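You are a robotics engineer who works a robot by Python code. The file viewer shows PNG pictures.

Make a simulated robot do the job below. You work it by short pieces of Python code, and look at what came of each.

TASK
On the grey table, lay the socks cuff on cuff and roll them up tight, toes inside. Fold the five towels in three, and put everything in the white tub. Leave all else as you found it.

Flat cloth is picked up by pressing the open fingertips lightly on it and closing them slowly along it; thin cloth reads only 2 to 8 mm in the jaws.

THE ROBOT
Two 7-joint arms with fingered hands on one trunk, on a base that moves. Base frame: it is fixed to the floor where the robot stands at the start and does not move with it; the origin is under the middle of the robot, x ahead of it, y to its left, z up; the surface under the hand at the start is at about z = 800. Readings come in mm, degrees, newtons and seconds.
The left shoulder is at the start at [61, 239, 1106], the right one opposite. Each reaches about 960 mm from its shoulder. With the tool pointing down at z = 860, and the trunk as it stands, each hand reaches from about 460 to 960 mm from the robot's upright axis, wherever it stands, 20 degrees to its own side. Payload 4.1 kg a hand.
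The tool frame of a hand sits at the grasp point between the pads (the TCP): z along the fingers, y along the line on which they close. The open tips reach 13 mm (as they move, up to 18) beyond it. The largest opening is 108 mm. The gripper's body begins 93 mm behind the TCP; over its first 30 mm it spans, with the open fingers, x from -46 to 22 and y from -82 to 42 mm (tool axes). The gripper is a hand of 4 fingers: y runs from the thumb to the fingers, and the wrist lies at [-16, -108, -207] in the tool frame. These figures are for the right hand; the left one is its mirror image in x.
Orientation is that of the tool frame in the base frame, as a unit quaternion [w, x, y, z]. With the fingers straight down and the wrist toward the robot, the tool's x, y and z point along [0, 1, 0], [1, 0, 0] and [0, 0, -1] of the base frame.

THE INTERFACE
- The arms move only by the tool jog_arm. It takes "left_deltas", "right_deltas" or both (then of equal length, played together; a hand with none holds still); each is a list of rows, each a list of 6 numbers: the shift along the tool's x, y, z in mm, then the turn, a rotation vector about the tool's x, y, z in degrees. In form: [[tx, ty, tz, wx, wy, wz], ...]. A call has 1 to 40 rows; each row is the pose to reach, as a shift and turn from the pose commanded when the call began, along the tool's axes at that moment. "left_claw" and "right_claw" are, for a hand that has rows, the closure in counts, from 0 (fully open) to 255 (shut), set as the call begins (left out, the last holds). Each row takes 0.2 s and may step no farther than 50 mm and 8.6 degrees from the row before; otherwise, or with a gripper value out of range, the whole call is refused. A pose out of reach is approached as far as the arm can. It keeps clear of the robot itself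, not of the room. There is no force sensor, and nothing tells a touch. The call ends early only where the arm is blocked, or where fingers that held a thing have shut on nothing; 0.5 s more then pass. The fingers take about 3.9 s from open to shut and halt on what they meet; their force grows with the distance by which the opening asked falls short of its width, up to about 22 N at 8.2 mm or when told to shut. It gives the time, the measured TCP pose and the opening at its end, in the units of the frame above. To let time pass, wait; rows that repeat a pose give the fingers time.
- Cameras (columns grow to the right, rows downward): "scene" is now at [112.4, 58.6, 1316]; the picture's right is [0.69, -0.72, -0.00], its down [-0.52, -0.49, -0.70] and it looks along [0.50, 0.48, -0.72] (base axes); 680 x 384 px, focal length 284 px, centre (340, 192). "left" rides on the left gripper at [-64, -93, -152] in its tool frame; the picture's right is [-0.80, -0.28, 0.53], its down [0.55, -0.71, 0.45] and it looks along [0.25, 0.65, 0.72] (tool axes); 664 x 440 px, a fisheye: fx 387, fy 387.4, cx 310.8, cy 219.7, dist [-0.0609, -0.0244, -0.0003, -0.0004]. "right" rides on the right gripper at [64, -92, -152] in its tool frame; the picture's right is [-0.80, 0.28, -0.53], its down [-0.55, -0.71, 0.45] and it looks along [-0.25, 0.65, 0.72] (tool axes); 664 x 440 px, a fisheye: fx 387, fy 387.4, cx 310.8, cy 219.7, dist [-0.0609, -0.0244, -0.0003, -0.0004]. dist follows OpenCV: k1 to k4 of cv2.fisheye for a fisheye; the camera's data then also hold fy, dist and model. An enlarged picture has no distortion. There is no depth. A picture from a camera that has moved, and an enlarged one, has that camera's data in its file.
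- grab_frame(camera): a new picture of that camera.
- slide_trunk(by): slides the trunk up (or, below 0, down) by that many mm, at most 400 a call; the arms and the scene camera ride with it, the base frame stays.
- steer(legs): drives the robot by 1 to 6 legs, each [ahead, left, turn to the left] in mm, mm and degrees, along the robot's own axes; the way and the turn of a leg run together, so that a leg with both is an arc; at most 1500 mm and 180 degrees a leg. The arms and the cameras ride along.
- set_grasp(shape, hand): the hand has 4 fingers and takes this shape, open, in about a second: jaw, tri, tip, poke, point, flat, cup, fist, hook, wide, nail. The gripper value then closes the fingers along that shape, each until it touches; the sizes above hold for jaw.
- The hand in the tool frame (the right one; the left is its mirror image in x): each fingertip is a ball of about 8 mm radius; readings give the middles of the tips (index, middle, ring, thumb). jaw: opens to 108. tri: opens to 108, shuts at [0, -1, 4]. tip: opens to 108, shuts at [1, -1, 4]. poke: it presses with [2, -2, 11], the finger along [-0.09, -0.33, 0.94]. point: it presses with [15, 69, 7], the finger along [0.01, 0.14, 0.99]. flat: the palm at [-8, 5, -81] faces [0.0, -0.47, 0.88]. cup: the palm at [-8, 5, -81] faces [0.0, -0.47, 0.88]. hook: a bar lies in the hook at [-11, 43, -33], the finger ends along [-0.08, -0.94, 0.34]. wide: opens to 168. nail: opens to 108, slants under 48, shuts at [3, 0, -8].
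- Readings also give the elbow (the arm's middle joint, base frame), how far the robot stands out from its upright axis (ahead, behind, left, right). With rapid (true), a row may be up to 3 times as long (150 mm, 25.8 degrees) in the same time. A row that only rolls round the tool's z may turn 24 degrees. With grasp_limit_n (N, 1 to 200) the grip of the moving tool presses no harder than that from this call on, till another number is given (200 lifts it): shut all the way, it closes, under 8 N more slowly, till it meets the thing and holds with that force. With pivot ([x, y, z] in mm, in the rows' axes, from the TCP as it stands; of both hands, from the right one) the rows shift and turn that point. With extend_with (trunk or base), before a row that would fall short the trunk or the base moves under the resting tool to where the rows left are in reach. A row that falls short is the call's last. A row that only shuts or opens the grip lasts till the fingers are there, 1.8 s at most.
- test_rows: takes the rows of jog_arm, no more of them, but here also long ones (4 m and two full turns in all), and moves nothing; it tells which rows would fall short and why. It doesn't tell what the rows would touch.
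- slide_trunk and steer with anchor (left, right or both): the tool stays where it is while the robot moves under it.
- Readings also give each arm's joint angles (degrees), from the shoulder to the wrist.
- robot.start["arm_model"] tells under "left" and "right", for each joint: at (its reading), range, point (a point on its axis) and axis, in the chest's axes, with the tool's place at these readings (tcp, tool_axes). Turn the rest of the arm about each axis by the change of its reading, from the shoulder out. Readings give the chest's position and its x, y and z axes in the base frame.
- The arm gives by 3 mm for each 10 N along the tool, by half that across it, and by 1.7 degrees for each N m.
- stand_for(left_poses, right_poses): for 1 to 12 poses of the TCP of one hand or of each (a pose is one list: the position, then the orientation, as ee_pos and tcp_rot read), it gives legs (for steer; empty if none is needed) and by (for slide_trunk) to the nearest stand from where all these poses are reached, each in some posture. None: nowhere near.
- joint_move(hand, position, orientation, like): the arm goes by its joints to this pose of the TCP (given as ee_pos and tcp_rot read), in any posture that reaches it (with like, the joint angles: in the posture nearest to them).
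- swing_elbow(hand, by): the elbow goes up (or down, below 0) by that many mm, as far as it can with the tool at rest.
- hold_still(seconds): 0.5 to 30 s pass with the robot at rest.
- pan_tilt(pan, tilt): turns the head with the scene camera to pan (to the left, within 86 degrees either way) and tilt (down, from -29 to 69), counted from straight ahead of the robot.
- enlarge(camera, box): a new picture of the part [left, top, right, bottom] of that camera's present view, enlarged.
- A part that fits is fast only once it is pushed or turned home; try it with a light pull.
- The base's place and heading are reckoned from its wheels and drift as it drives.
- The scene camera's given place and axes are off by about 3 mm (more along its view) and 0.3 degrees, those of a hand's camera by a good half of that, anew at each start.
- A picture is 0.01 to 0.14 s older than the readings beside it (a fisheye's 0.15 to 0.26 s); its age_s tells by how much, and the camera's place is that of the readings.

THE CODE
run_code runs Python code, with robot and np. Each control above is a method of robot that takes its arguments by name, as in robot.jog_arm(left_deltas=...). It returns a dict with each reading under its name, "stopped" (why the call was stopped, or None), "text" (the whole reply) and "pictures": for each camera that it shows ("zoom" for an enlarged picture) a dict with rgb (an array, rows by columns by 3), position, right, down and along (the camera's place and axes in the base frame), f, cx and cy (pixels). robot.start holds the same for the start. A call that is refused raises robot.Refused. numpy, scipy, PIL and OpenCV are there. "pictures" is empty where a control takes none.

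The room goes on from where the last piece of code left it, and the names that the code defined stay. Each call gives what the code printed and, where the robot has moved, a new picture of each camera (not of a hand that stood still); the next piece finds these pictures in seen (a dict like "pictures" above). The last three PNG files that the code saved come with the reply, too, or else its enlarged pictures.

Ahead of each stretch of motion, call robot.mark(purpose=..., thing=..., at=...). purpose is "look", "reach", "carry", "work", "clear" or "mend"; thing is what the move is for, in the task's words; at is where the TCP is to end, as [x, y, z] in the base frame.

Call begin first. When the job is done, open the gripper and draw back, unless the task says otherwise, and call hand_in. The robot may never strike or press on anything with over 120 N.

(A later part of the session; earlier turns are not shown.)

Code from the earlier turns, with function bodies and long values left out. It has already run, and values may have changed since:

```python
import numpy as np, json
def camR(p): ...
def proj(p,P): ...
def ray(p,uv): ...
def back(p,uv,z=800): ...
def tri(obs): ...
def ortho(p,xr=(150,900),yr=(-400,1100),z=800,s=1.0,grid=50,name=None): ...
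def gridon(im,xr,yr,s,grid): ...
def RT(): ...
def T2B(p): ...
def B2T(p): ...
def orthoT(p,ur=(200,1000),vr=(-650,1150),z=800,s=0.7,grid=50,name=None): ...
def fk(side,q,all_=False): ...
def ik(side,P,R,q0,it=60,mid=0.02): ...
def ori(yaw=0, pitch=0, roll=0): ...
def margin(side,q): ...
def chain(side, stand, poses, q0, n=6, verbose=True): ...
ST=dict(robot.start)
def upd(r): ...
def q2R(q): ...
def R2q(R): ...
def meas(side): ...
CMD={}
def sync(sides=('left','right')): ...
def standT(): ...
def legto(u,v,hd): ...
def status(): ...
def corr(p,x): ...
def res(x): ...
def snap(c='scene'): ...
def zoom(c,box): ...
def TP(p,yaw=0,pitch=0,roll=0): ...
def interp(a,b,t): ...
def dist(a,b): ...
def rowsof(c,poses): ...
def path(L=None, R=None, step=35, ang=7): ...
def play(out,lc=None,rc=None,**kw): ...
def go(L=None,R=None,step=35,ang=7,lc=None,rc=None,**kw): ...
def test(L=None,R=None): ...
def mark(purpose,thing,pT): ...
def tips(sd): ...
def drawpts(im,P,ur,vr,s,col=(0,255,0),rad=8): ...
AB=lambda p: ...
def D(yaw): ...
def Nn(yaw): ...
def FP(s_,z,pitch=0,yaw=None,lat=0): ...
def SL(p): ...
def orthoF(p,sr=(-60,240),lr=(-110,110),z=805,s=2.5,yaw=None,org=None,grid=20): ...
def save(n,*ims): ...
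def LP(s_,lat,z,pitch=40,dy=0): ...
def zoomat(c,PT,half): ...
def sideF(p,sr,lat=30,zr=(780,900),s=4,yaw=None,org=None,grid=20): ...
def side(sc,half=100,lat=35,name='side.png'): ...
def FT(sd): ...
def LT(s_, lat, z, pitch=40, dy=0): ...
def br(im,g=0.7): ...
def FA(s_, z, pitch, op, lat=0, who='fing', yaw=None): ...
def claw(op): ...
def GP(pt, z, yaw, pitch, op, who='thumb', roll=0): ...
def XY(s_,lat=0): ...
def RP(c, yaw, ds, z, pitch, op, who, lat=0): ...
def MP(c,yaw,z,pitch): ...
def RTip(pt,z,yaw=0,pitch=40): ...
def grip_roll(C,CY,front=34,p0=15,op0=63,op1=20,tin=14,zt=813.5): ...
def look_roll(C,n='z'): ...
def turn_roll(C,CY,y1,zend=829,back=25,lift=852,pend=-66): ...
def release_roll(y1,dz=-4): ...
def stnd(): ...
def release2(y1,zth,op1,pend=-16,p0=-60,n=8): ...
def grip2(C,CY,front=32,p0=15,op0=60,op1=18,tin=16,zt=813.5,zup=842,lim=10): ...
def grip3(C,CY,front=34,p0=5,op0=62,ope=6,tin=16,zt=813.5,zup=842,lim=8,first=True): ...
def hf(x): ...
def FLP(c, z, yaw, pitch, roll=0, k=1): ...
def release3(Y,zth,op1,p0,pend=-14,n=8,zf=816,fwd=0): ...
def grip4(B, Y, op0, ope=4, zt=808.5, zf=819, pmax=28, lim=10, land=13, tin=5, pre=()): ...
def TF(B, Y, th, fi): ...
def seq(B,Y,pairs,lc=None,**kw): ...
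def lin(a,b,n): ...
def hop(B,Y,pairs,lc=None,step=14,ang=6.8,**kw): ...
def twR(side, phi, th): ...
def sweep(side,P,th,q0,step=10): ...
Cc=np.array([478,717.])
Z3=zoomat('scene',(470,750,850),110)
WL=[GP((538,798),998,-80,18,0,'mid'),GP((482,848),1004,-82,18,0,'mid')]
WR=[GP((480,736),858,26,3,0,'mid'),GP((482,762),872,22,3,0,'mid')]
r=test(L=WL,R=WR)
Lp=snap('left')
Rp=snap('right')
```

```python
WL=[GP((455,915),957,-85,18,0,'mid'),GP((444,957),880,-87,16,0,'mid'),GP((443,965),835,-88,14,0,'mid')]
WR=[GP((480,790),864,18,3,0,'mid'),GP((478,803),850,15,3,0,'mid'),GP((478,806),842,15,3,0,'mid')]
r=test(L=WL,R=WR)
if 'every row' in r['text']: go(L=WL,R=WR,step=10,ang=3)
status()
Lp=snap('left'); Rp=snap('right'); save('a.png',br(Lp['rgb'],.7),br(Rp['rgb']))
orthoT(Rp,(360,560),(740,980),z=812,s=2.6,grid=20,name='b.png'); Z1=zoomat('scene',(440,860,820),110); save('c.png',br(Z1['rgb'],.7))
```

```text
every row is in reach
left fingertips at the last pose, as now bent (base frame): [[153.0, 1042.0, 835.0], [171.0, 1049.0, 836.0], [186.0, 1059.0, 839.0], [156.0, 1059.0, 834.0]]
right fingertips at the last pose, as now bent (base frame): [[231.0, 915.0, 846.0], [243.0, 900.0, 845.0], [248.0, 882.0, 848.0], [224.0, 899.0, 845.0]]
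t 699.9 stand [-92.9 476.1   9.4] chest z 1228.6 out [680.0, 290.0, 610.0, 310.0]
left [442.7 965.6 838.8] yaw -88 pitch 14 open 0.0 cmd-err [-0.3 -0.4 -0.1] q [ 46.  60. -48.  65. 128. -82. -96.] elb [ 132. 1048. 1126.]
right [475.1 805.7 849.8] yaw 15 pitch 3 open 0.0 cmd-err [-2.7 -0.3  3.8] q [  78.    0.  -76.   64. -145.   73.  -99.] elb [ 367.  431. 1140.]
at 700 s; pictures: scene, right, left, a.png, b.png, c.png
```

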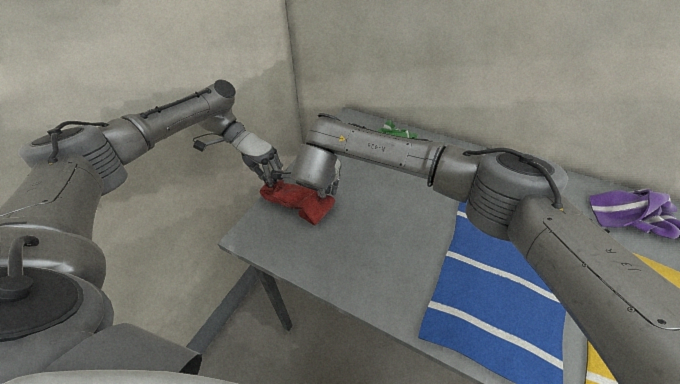

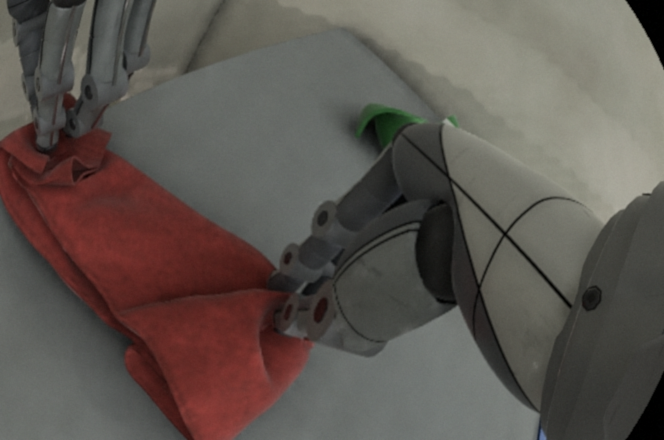

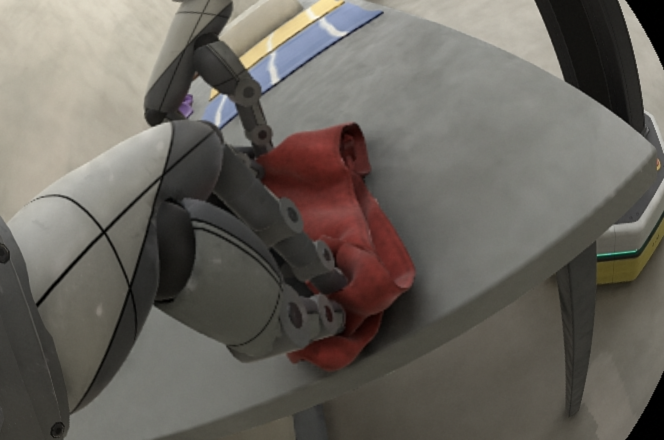

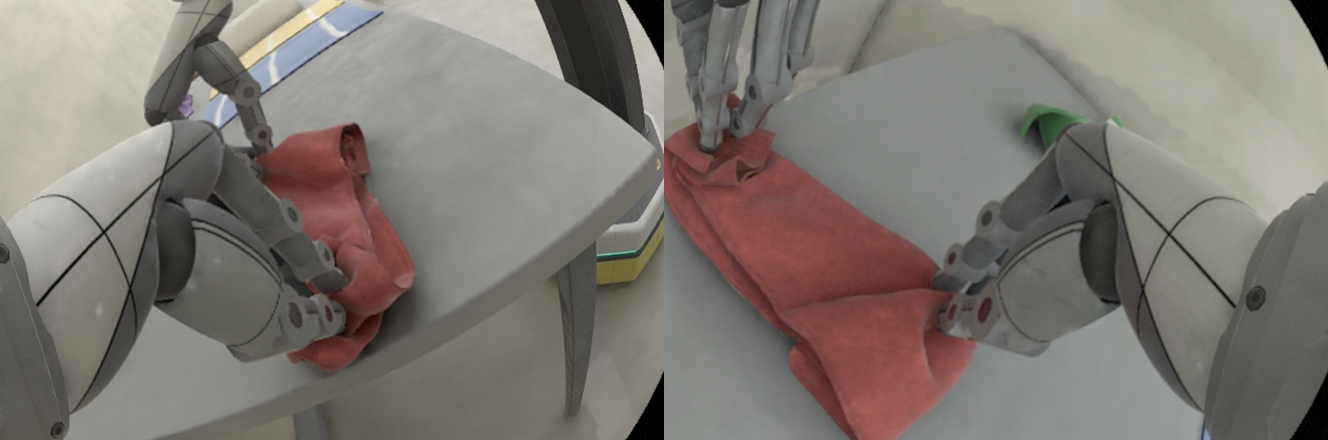

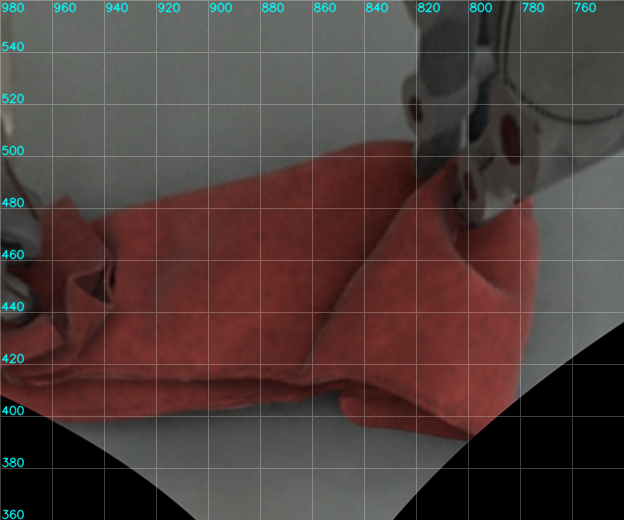

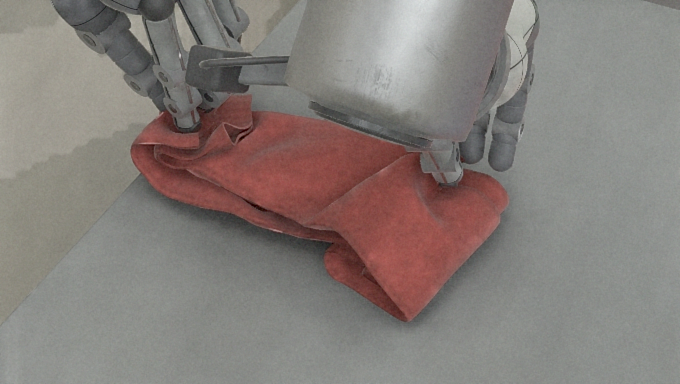

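```python
mark('clear','socks',(420,330,1000))
rowsL=[GP((443,965+1.5*i),835+0.5*i,-88,14,0,'mid') for i in range(1,6)]
rowsR=[GP((478,806),842+1.5*i,15,3,0,'mid') for i in range(1,6)]
play({'left':rowsL,'right':rowsR},lc=claw(52),rc=claw(30))
WL=[GP((443,968),880,-88,10,0,'mid'),GP((443,930),895,-90,4,0,'mid'),GP((442,860),890,-94,0,0,'mid')]
WR=[GP((476,800),895,15,3,0,'mid'),GP((450,600),960,15,1,0,'mid'),GP((420,300),1000,15,0,0,'mid')]
r=test(L=WL,R=WR)
if 'every row' in r['text']: go(L=WL,R=WR,step=[14,36,40],ang=5)
status()
Lp=snap('left'); Z1=zoomat('scene',(440,850,820),100); save('a.png',br(Z1['rgb'],.7),br(Lp['rgb'],.7))
orthoT(Z1,(360,560),(740,980),z=815,s=2.6,grid=20,name='b.png');orthoT(Lp,(360,560),(740,980),z=815,s=2.6,grid=20,name='c.png');
```

```text
every row is in reach
left fingertips at the last pose, as now bent (base frame): [[187.0, 914.0, 890.0], [205.0, 917.0, 890.0], [222.0, 921.0, 894.0], [184.0, 983.0, 891.0]]
right fingertips at the last pose, as now bent (base frame): [[336.0, 421.0, 1000.0], [345.0, 406.0, 1001.0], [354.0, 391.0, 1005.0], [300.0, 389.0, 1002.0]]
t 706.2 stand [-92.9 476.1   9.4] chest z 1228.3 out [680.0, 290.0, 610.0, 660.0]
left [441.3 859.  894.9] yaw -94 pitch -0 open 52.2 cmd-err [-0.7 -1.   0.9] q [ 53.  65. -56.  96. 115. -71. -71.] elb [ 137. 1057. 1172.]
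right [ 418.1  298.2 1004.4] yaw 15 pitch 0 open 28.6 cmd-err [-1.9 -1.8  0.4] q [  68.   88.  -68.  136. -122.   63. -111.] elb [ 241.  -61. 1302.]
at 706 s; pictures: scene, right, left, a.png, b.png, c.png
```

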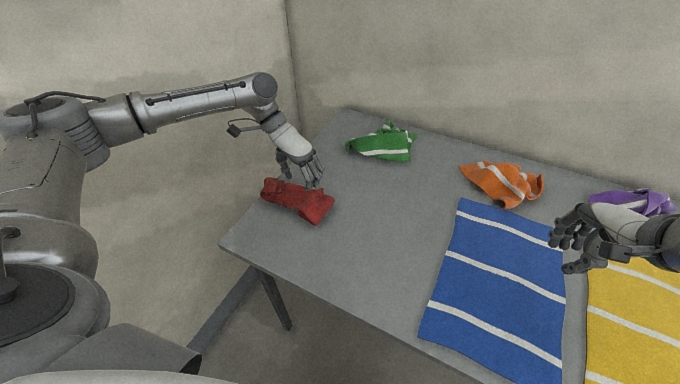

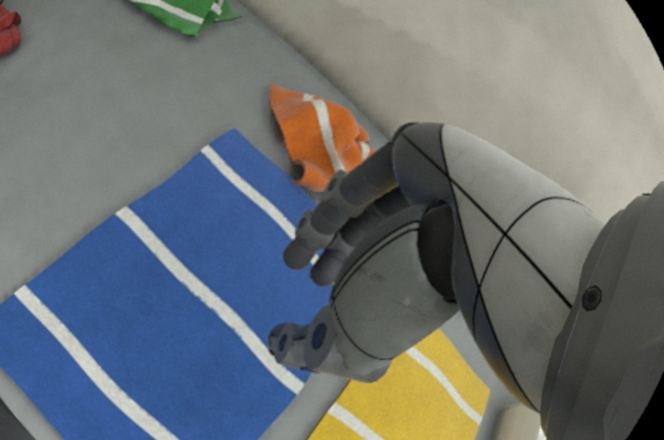

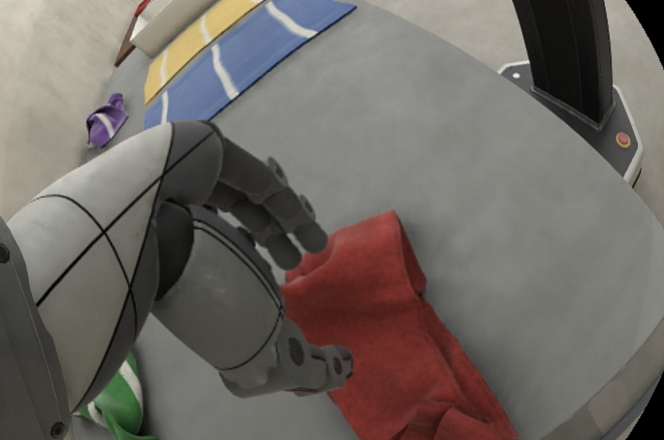

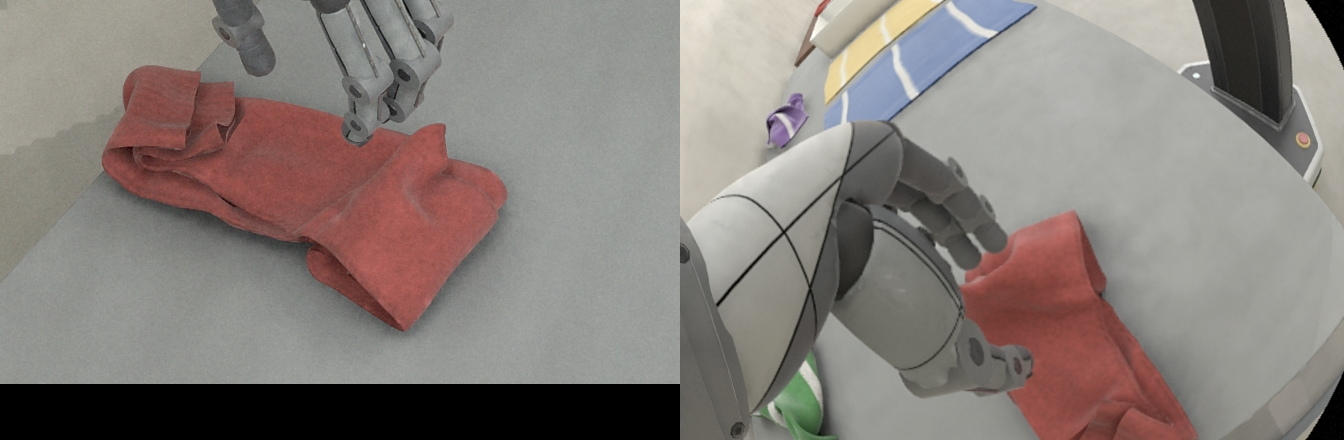

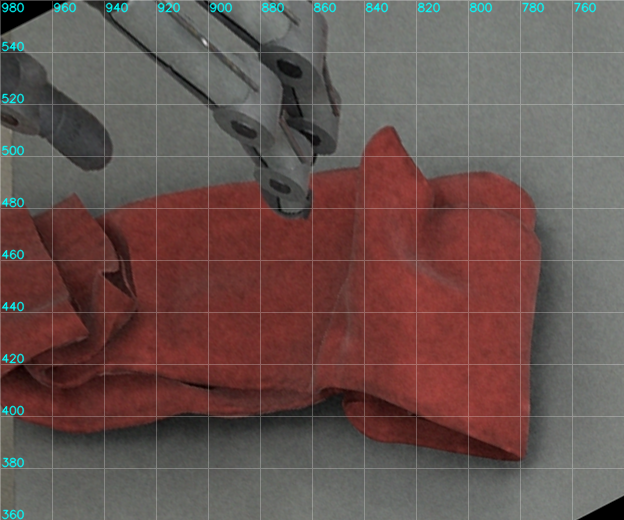

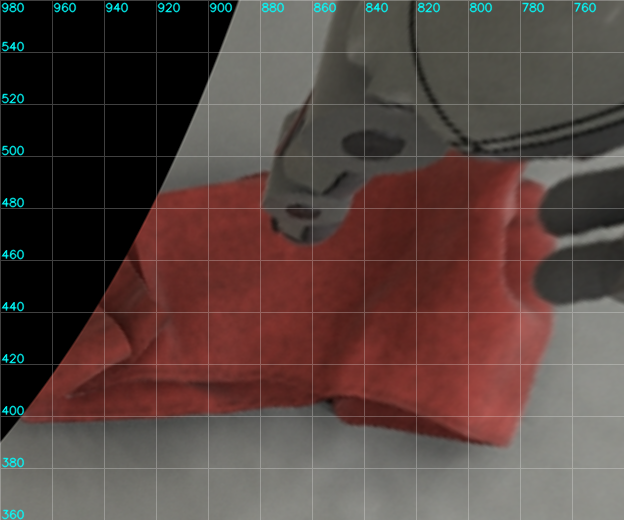

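```python
mark('reach','sock roll',(440,812,814))
th=np.array([442,859.]); Y=-94; op0=78
W=[GP(th,868,Y,1,op0,'thumb'),GP(th,840,Y,2,op0,'thumb'),GP(th,824,Y,2,op0,'thumb'),GP(th,813,Y,2,op0,'thumb')]
ok=go(L=W,step=[14,10,8,6],lc=claw(op0))
print(ST['left_opening'],tips('left'))
Lp=snap('left'); Z1=zoomat('scene',(440,820,820),80); save('a.png',br(Z1['rgb'],.7),br(Lp['rgb'],.7))
```

```text
75.8 [[427.8 765.8 815.9]
 [445.2 765.7 816.2]
 [463.4 763.7 819.7]
 [446.6 859.2 812.9]]
at 710 s; pictures: scene, left, a.png
```

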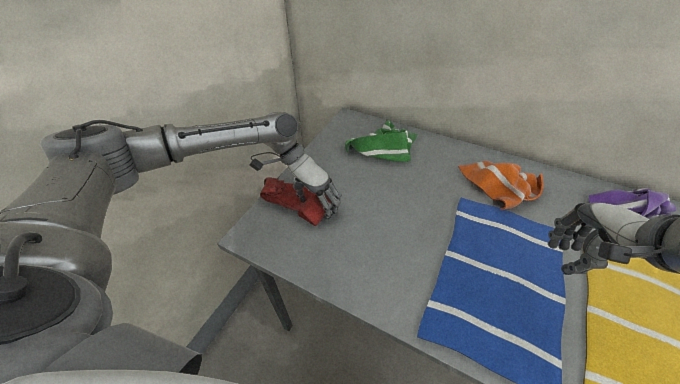

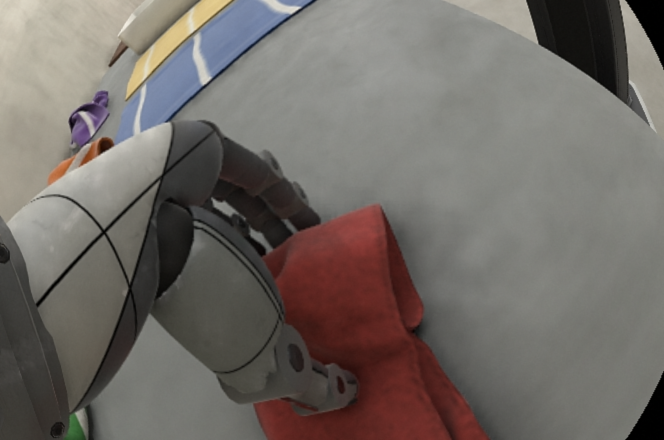

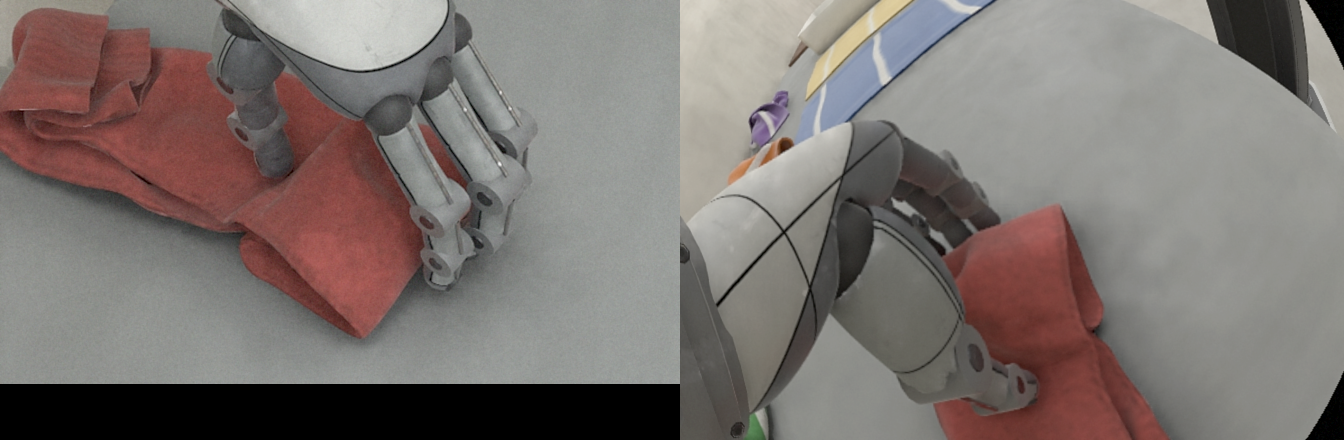

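```python
n=14; rows=[]
for i in range(n):
    op=max(6,76-5.6*(i+0.5)); f=(i+1)/n
    rows.append(GP(th+32*f*D(Y),812.5,Y,-0.5+1.5*f,op,'thumb'))
play({'left':rows+[rows[-1]]*2},lc=255,grasp_limit_n=16)
print(ST['left_opening'],tips('left'))
Lp=snap('left'); Z1=zoomat('scene',(440,820,825),75); Z2=zoom('left',[250,170,480,400]); save('a.png',br(Z1['rgb'],.7)); save('b.png',br(Z2['rgb'],.7))
```

```text
0.0 [[429.6 811.9 812.2]
 [447.7 809.9 811.3]
 [466.4 811.1 816.2]
 [441.2 836.9 812.9]]
at 713 s; pictures: scene, left, a.png, b.png
```

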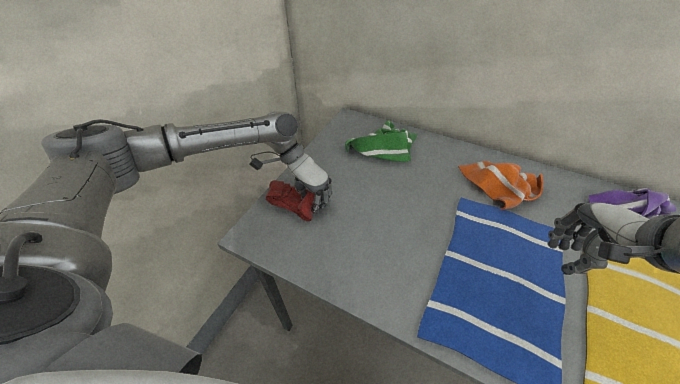

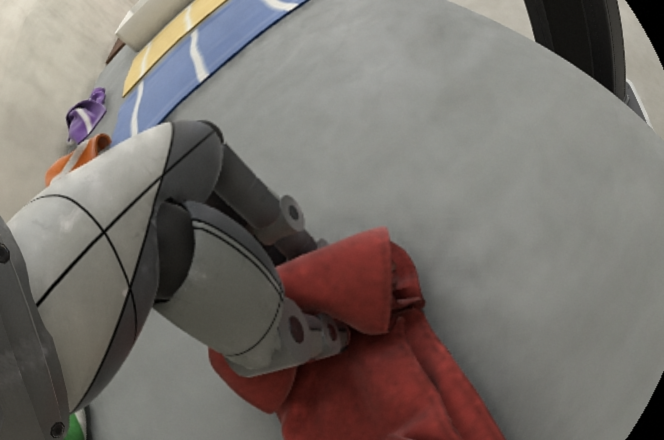

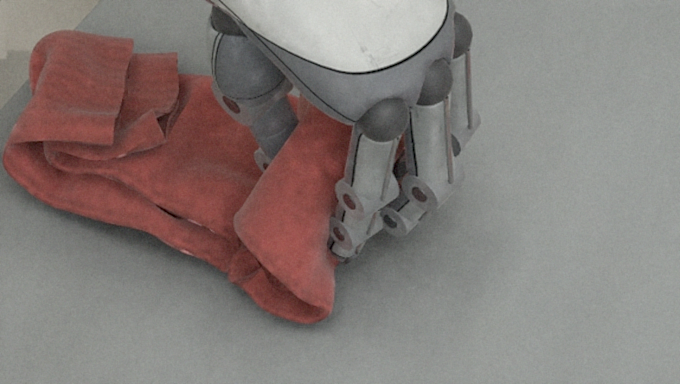

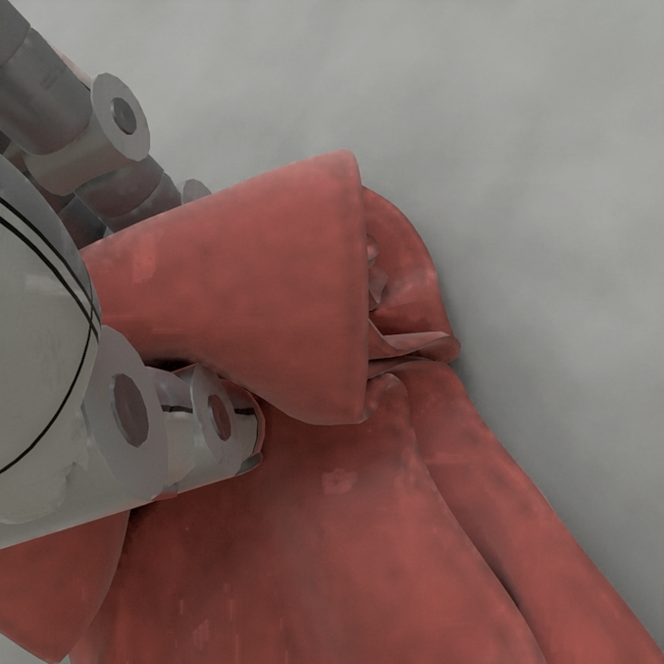

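```python
mark('work','socks: roll onto the legs',(440,740,825))
W=[GP((440,826),850,-94,0,0,'mid'),GP((440,815),930,-94,0,0,'mid'),GP((440,760),1015,-94,0,0,'mid'),GP((440,600),1030,-94,0,0,'mid'),GP((440,580),1028,-94,0,0,'mid')]
r=test(L=W)
if 'every row' in r['text']:
    ok=go(L=W,step=[10,18,20,22,7],ang=6); upd(robot.hold_still(seconds=1.0))
Z3=zoomat('scene',(440,580,940),130); Lp=snap('left'); Rp=snap('right'); save('a.png',br(Z3['rgb'],.7),br(Lp['rgb'])); save('b.png',br(Rp['rgb']))
```

```text
every row is in reach
left fingertips at the last pose, as now bent (base frame): [[255.0, 672.0, 1027.0], [274.0, 675.0, 1026.0], [291.0, 681.0, 1031.0], [259.0, 699.0, 1028.0]]
at 721 s; pictures: scene, left, a.png, b.png
```

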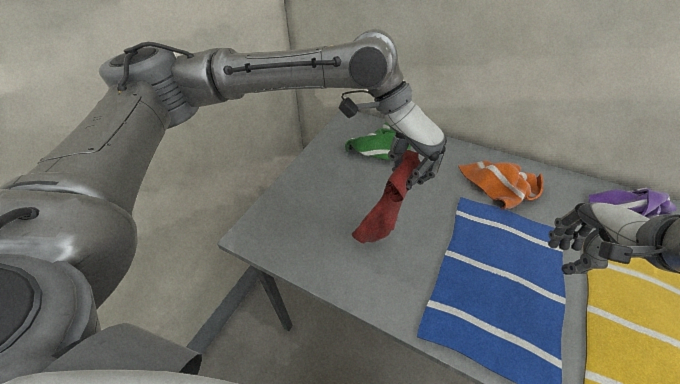

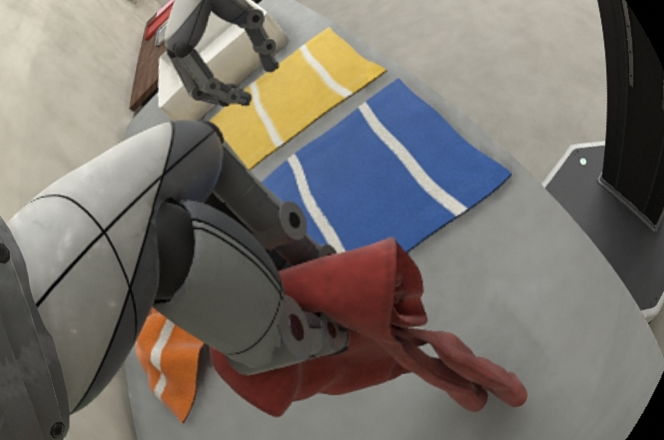

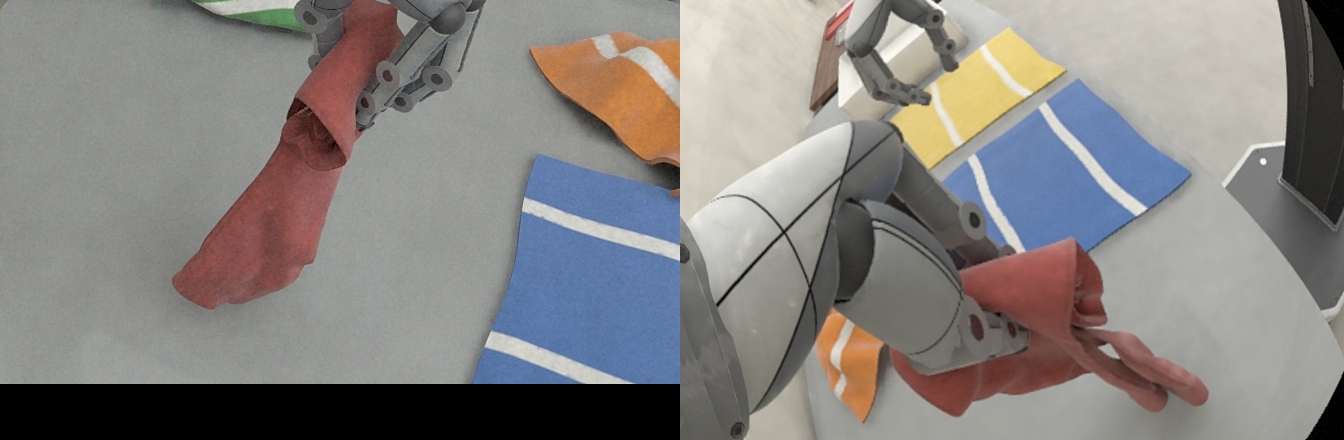

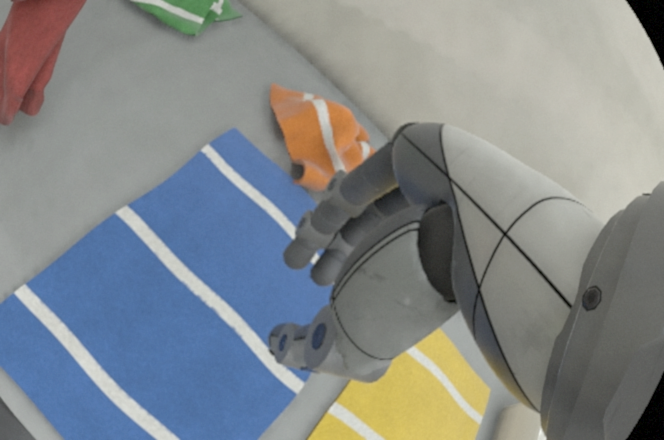

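```python
Z1=zoomat('scene',(420,620,860),60); Z2=zoom('left',[400,300,540,440]); Z4=zoom('right',[0,30,110,140])
save('a.png',br(Z1['rgb'],.7)); save('b.png',br(Z2['rgb'],.7),br(Z4['rgb'],.7))
for n_,obs in (('B near',[(Z3,(178,290)),(Lp,(522,399))]),('far',[(Z3,(305,265)),(Rp,(8,122))]),('far2',[(Z3,(305,265)),(Rp,(35,113))])):
    X,e=tri(obs); print(n_,B2T(X),np.round(e,1))
```

```text
B near [384.2 669.6 835.7] [0.8 0.8]
far [404.1 583.9 878.7] [12. 12.]
far2 [438.4 593.  845.9] [1.7 1.7]
at 721 s; pictures: a.png, b.png
```

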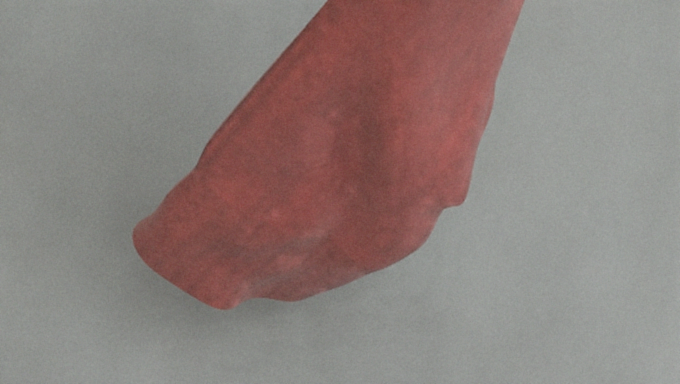

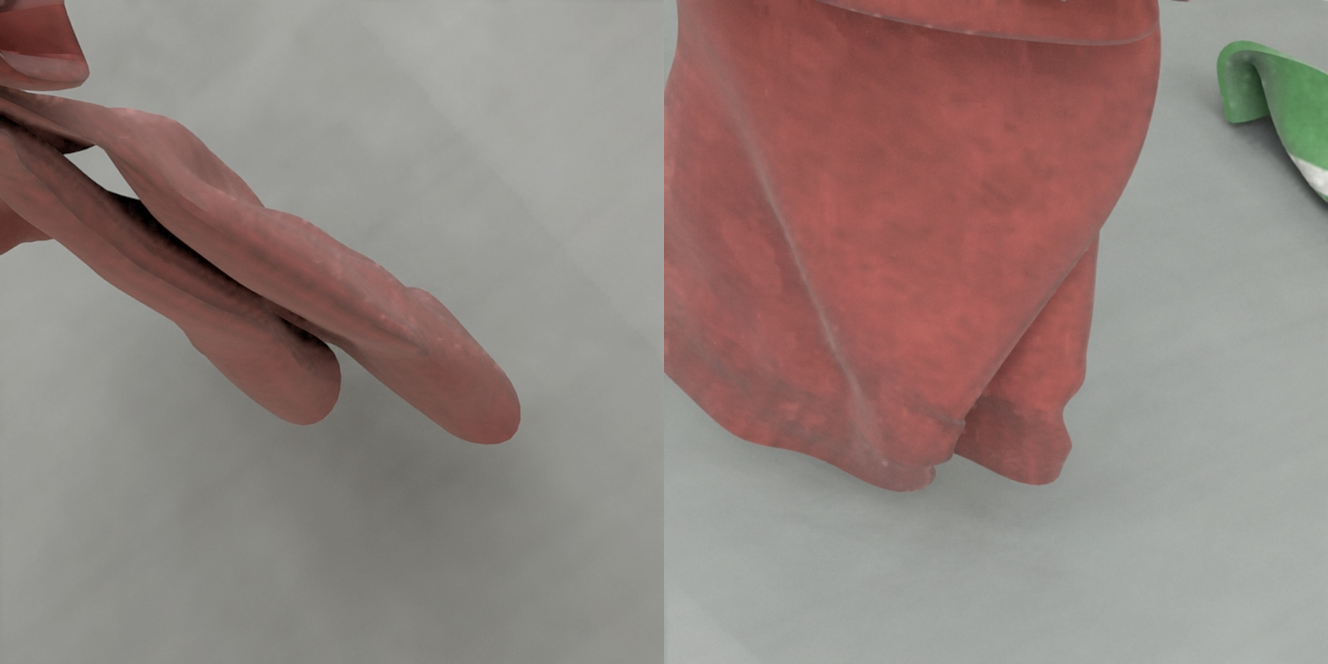

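```python
W=[GP((480,530),1008,-50,0,0,'mid')]
W2=[GP((480,595),988,-52,0,0,'mid'),GP((476,655),962,-60,0,0,'mid')]
r=test(L=W+W2)
if 'every row' in r['text']:
    go(L=W,step=10,ang=4); go(L=W2,step=12,ang=4)
Z3=zoomat('scene',(440,620,870),120); Lp=snap('left'); save('a.png',br(Z3['rgb'],.7),br(Lp['rgb']))
orthoT(Z3,(340,560),(500,760),z=806,s=2.6,grid=20,name='b.png');
```

```text
every row is in reach
left fingertips at the last pose, as now bent (base frame): [[270.0, 750.0, 962.0], [287.0, 764.0, 960.0], [299.0, 778.0, 965.0], [263.0, 775.0, 962.0]]
at 727 s; pictures: scene, left, a.png, b.png
```

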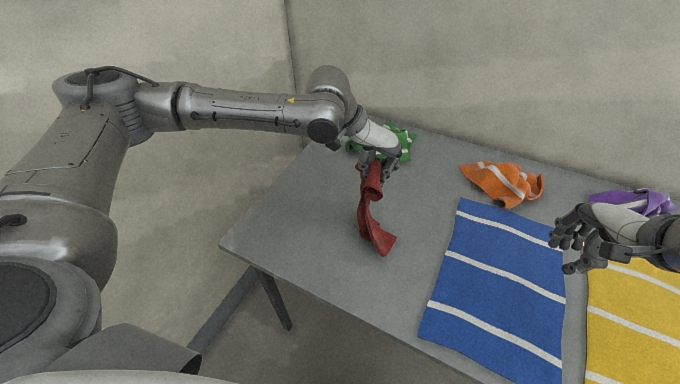

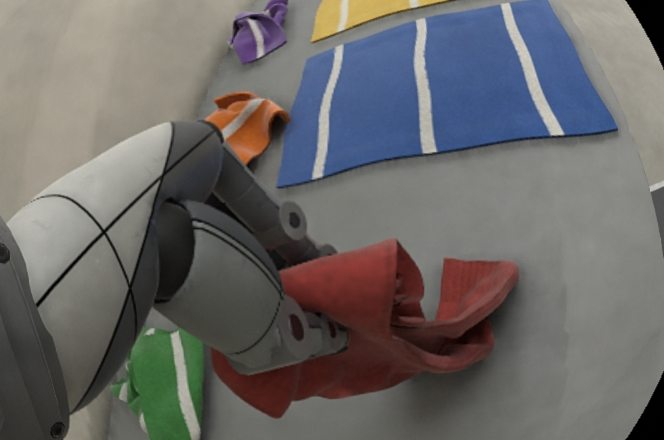

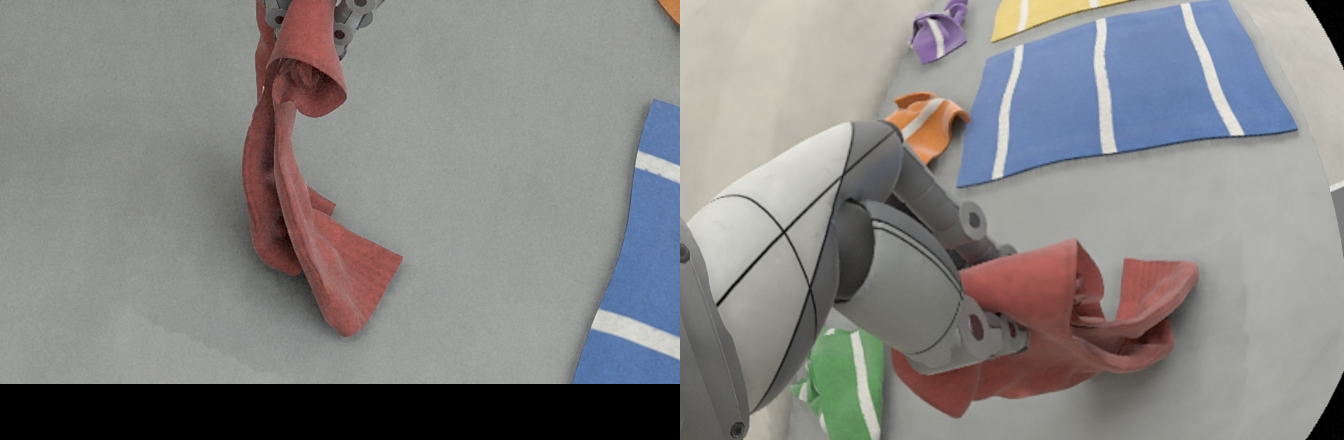

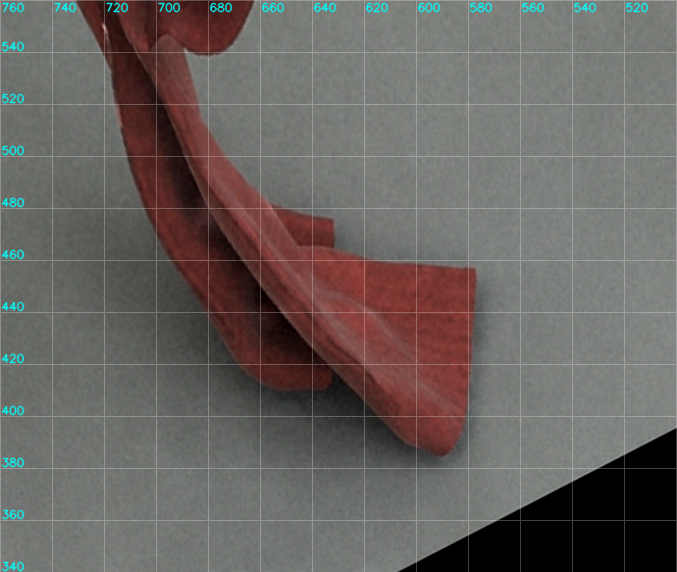

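```python
W2=[GP((470,715),955,-68,0,0,'mid'),GP((462,750),925,-76,0,0,'mid')]
go(L=W2,step=12,ang=4)
Z3=zoomat('scene',(440,680,850),120); Lp=snap('left'); save('a.png',br(Z3['rgb'],.7),br(Lp['rgb']))
orthoT(Z3,(340,560),(560,820),z=806,s=2.6,grid=20,name='b.png');
```

```text
at 731 s; pictures: scene, left, a.png, b.png
```

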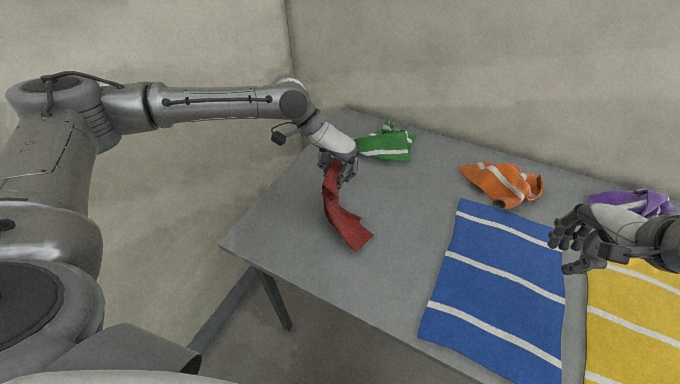

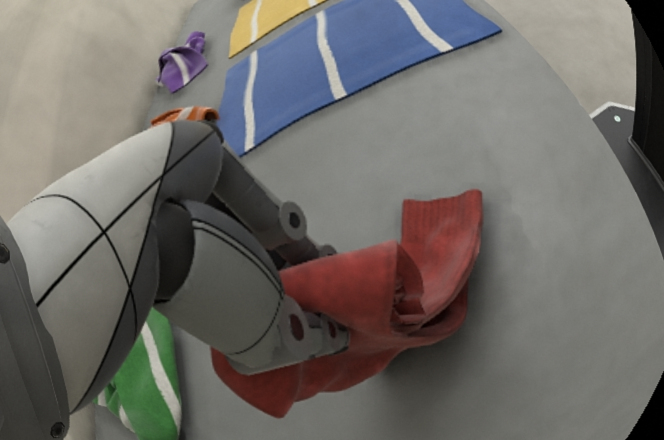

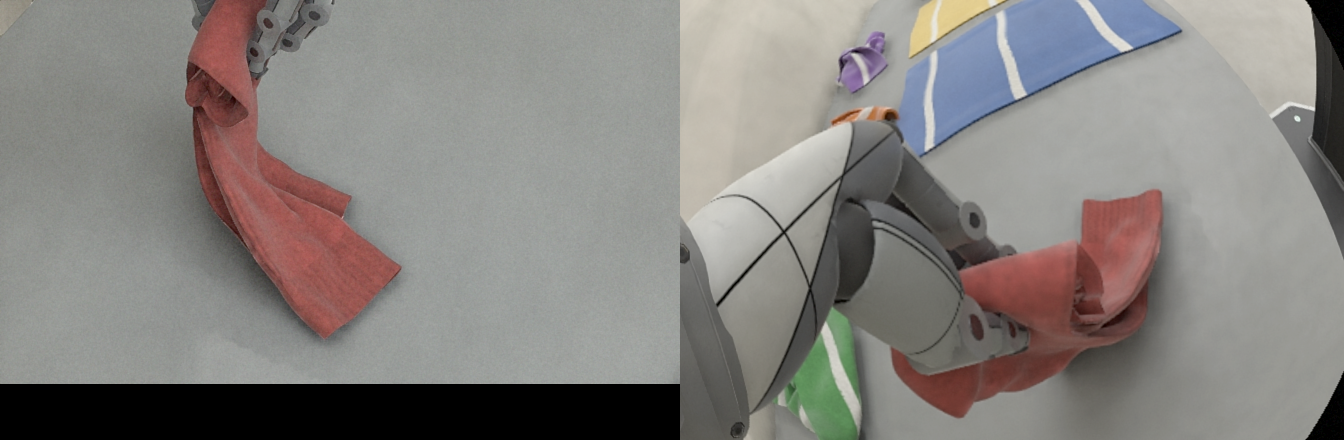

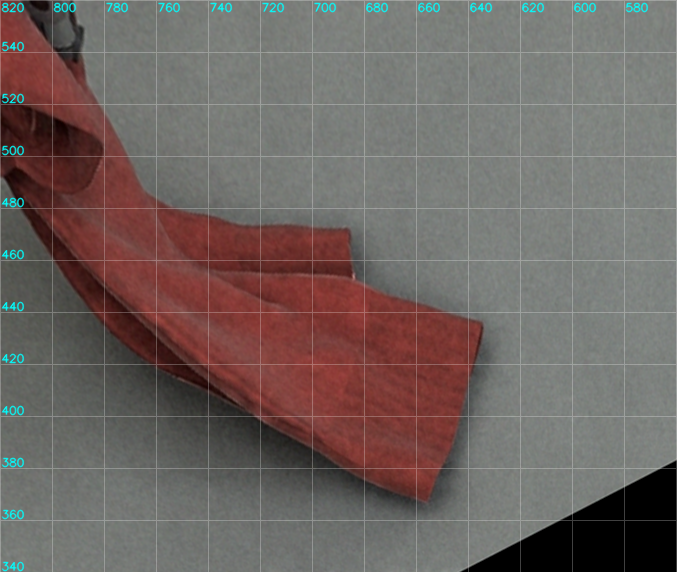

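```python
W2=[GP((452,795),880,-86,-4,0,'mid'),GP((446,832),842,-93,-8,0,'mid'),GP((445,846),822,-95,-10,0,'mid')]
r=test(L=W2)
if 'every row' in r['text']: go(L=W2,step=10,ang=4)
print(tips('left'))
Z3=zoomat('scene',(440,790,820),110); Lp=snap('left'); save('a.png',br(Z3['rgb'],.7),br(Lp['rgb']))
orthoT(Z3,(340,560),(640,900),z=806,s=2.6,grid=20,name='b.png');
```

```text
every row is in reach
left fingertips at the last pose, as now bent (base frame): [[183.0, 931.0, 822.0], [206.0, 933.0, 819.0], [223.0, 937.0, 825.0], [192.0, 956.0, 826.0]]
[[433.3 845.  821.4]
 [454.5 840.1 818.8]
 [472.4 839.5 824.1]
 [447.8 866.  825.5]]
at 738 s; pictures: scene, left, a.png, b.png
```

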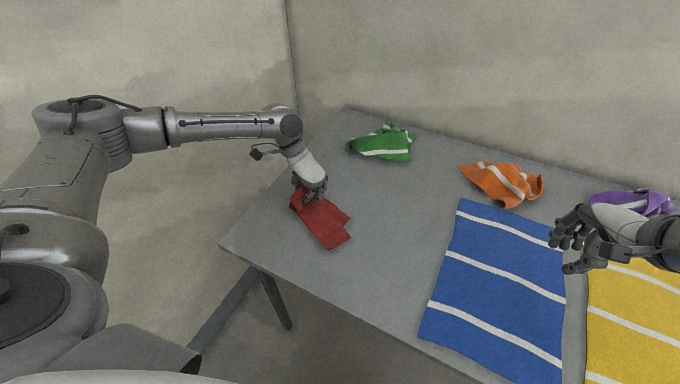

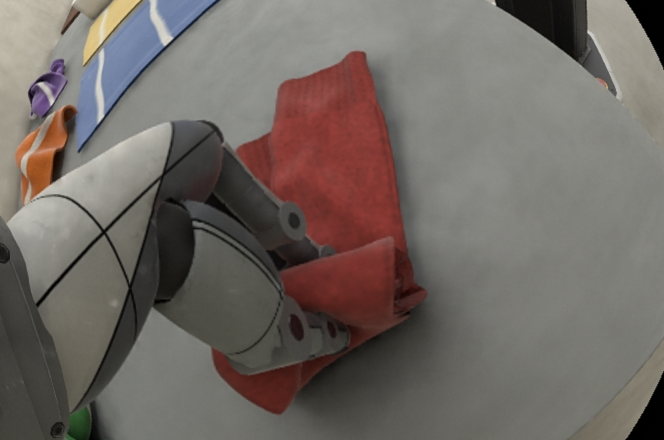

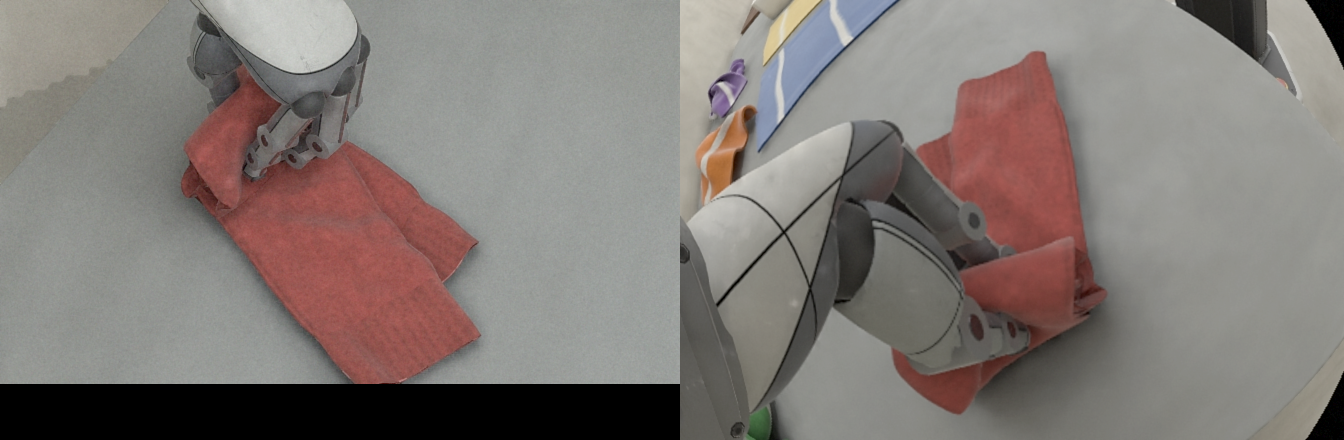

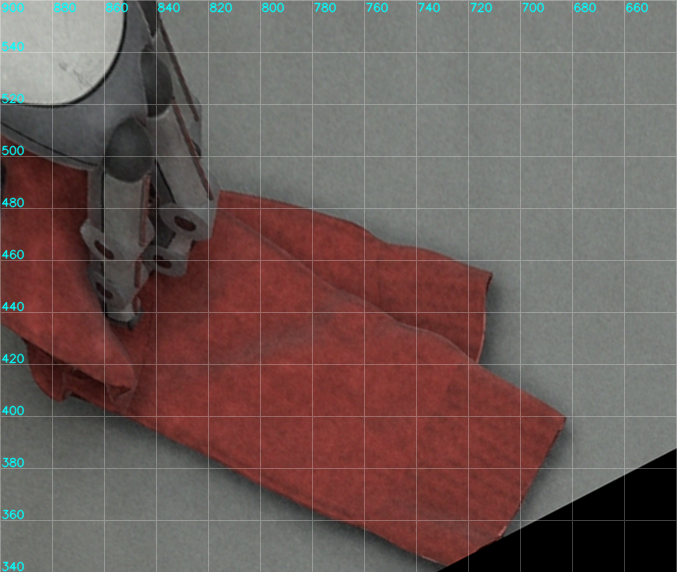

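```python
Y=-99
go(L=[GP((444,836),827,Y,-36,0,'mid')],step=6,ang=6)
print(tips('left'))
release3(Y,829,36,-36,pend=-8,n=7,zf=822,fwd=0)
Z3=zoomat('scene',(440,830,820),75); Lp=snap('left'); Z2=zoom('left',[250,170,480,400]); save('a.png',br(Z3['rgb'],.7)); save('b.png',br(Z2['rgb'],.7))
```

```text
[[432.5 836.1 826.5]
 [453.6 831.1 822.9]
 [470.9 826.7 828.6]
 [447.9 852.8 838.6]]
open 31.0 [[431.6 805.5 821.1]
 [449.8 802.1 822.7]
 [467.4 800.4 825.6]
 [445.9 844.5 829.7]]
at 742 s; pictures: scene, left, a.png, b.png
```

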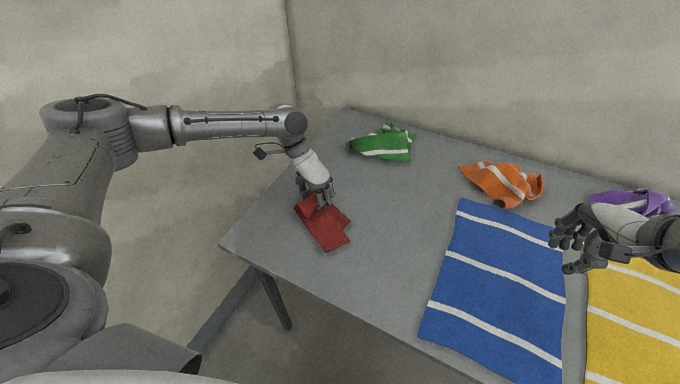

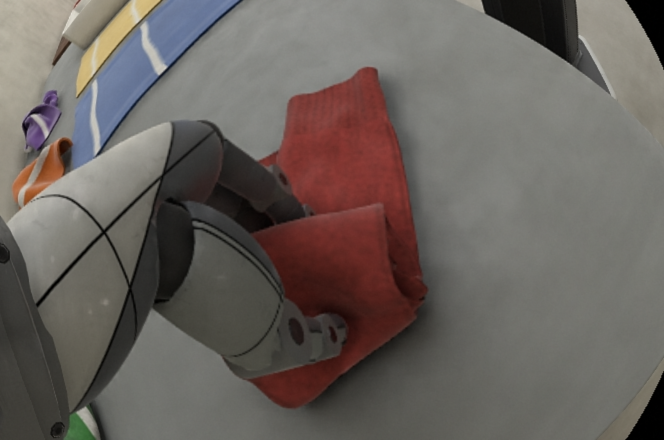

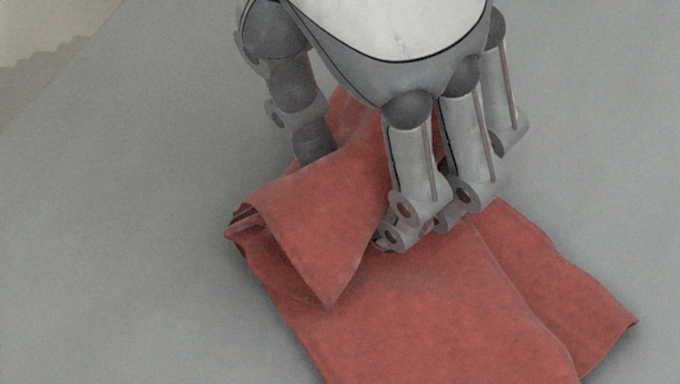

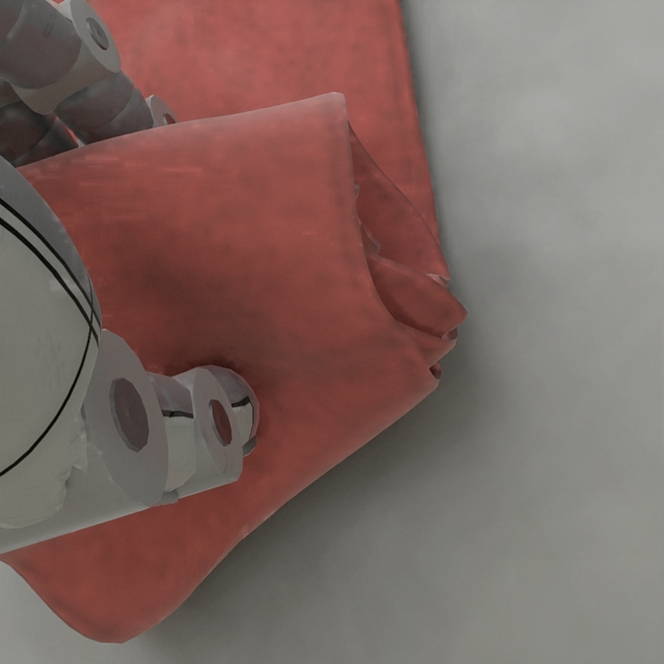

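```python
release3(Y,830,60,-8,pend=0,n=6,zf=823,fwd=-3)
mark('reach','upper sock cuff',(385,725,860))
th=tips('left')[3]
go(L=[GP(th[:2]+np.array([0,3]),872,Y,2,60,'thumb'),GP((405,760),875,-110,3,0,'mid')],step=[9,20])
Z3=zoomat('scene',(430,790,820),115); Lp=snap('left'); save('a.png',br(Z3['rgb'],.7),br(Lp['rgb']))
orthoT(Z3,(320,540),(660,920),z=810,s=2.6,grid=20,name='b.png');orthoT(Lp,(320,540),(660,920),z=810,s=2.6,grid=20,name='c.png');
```

```text
open 59.8 [[425.9 775.  829.5]
 [444.3 771.2 828.7]
 [462.2 768.2 833. ]
 [450.5 846.9 830.1]]
at 746 s; pictures: scene, left, a.png, b.png, c.png
```

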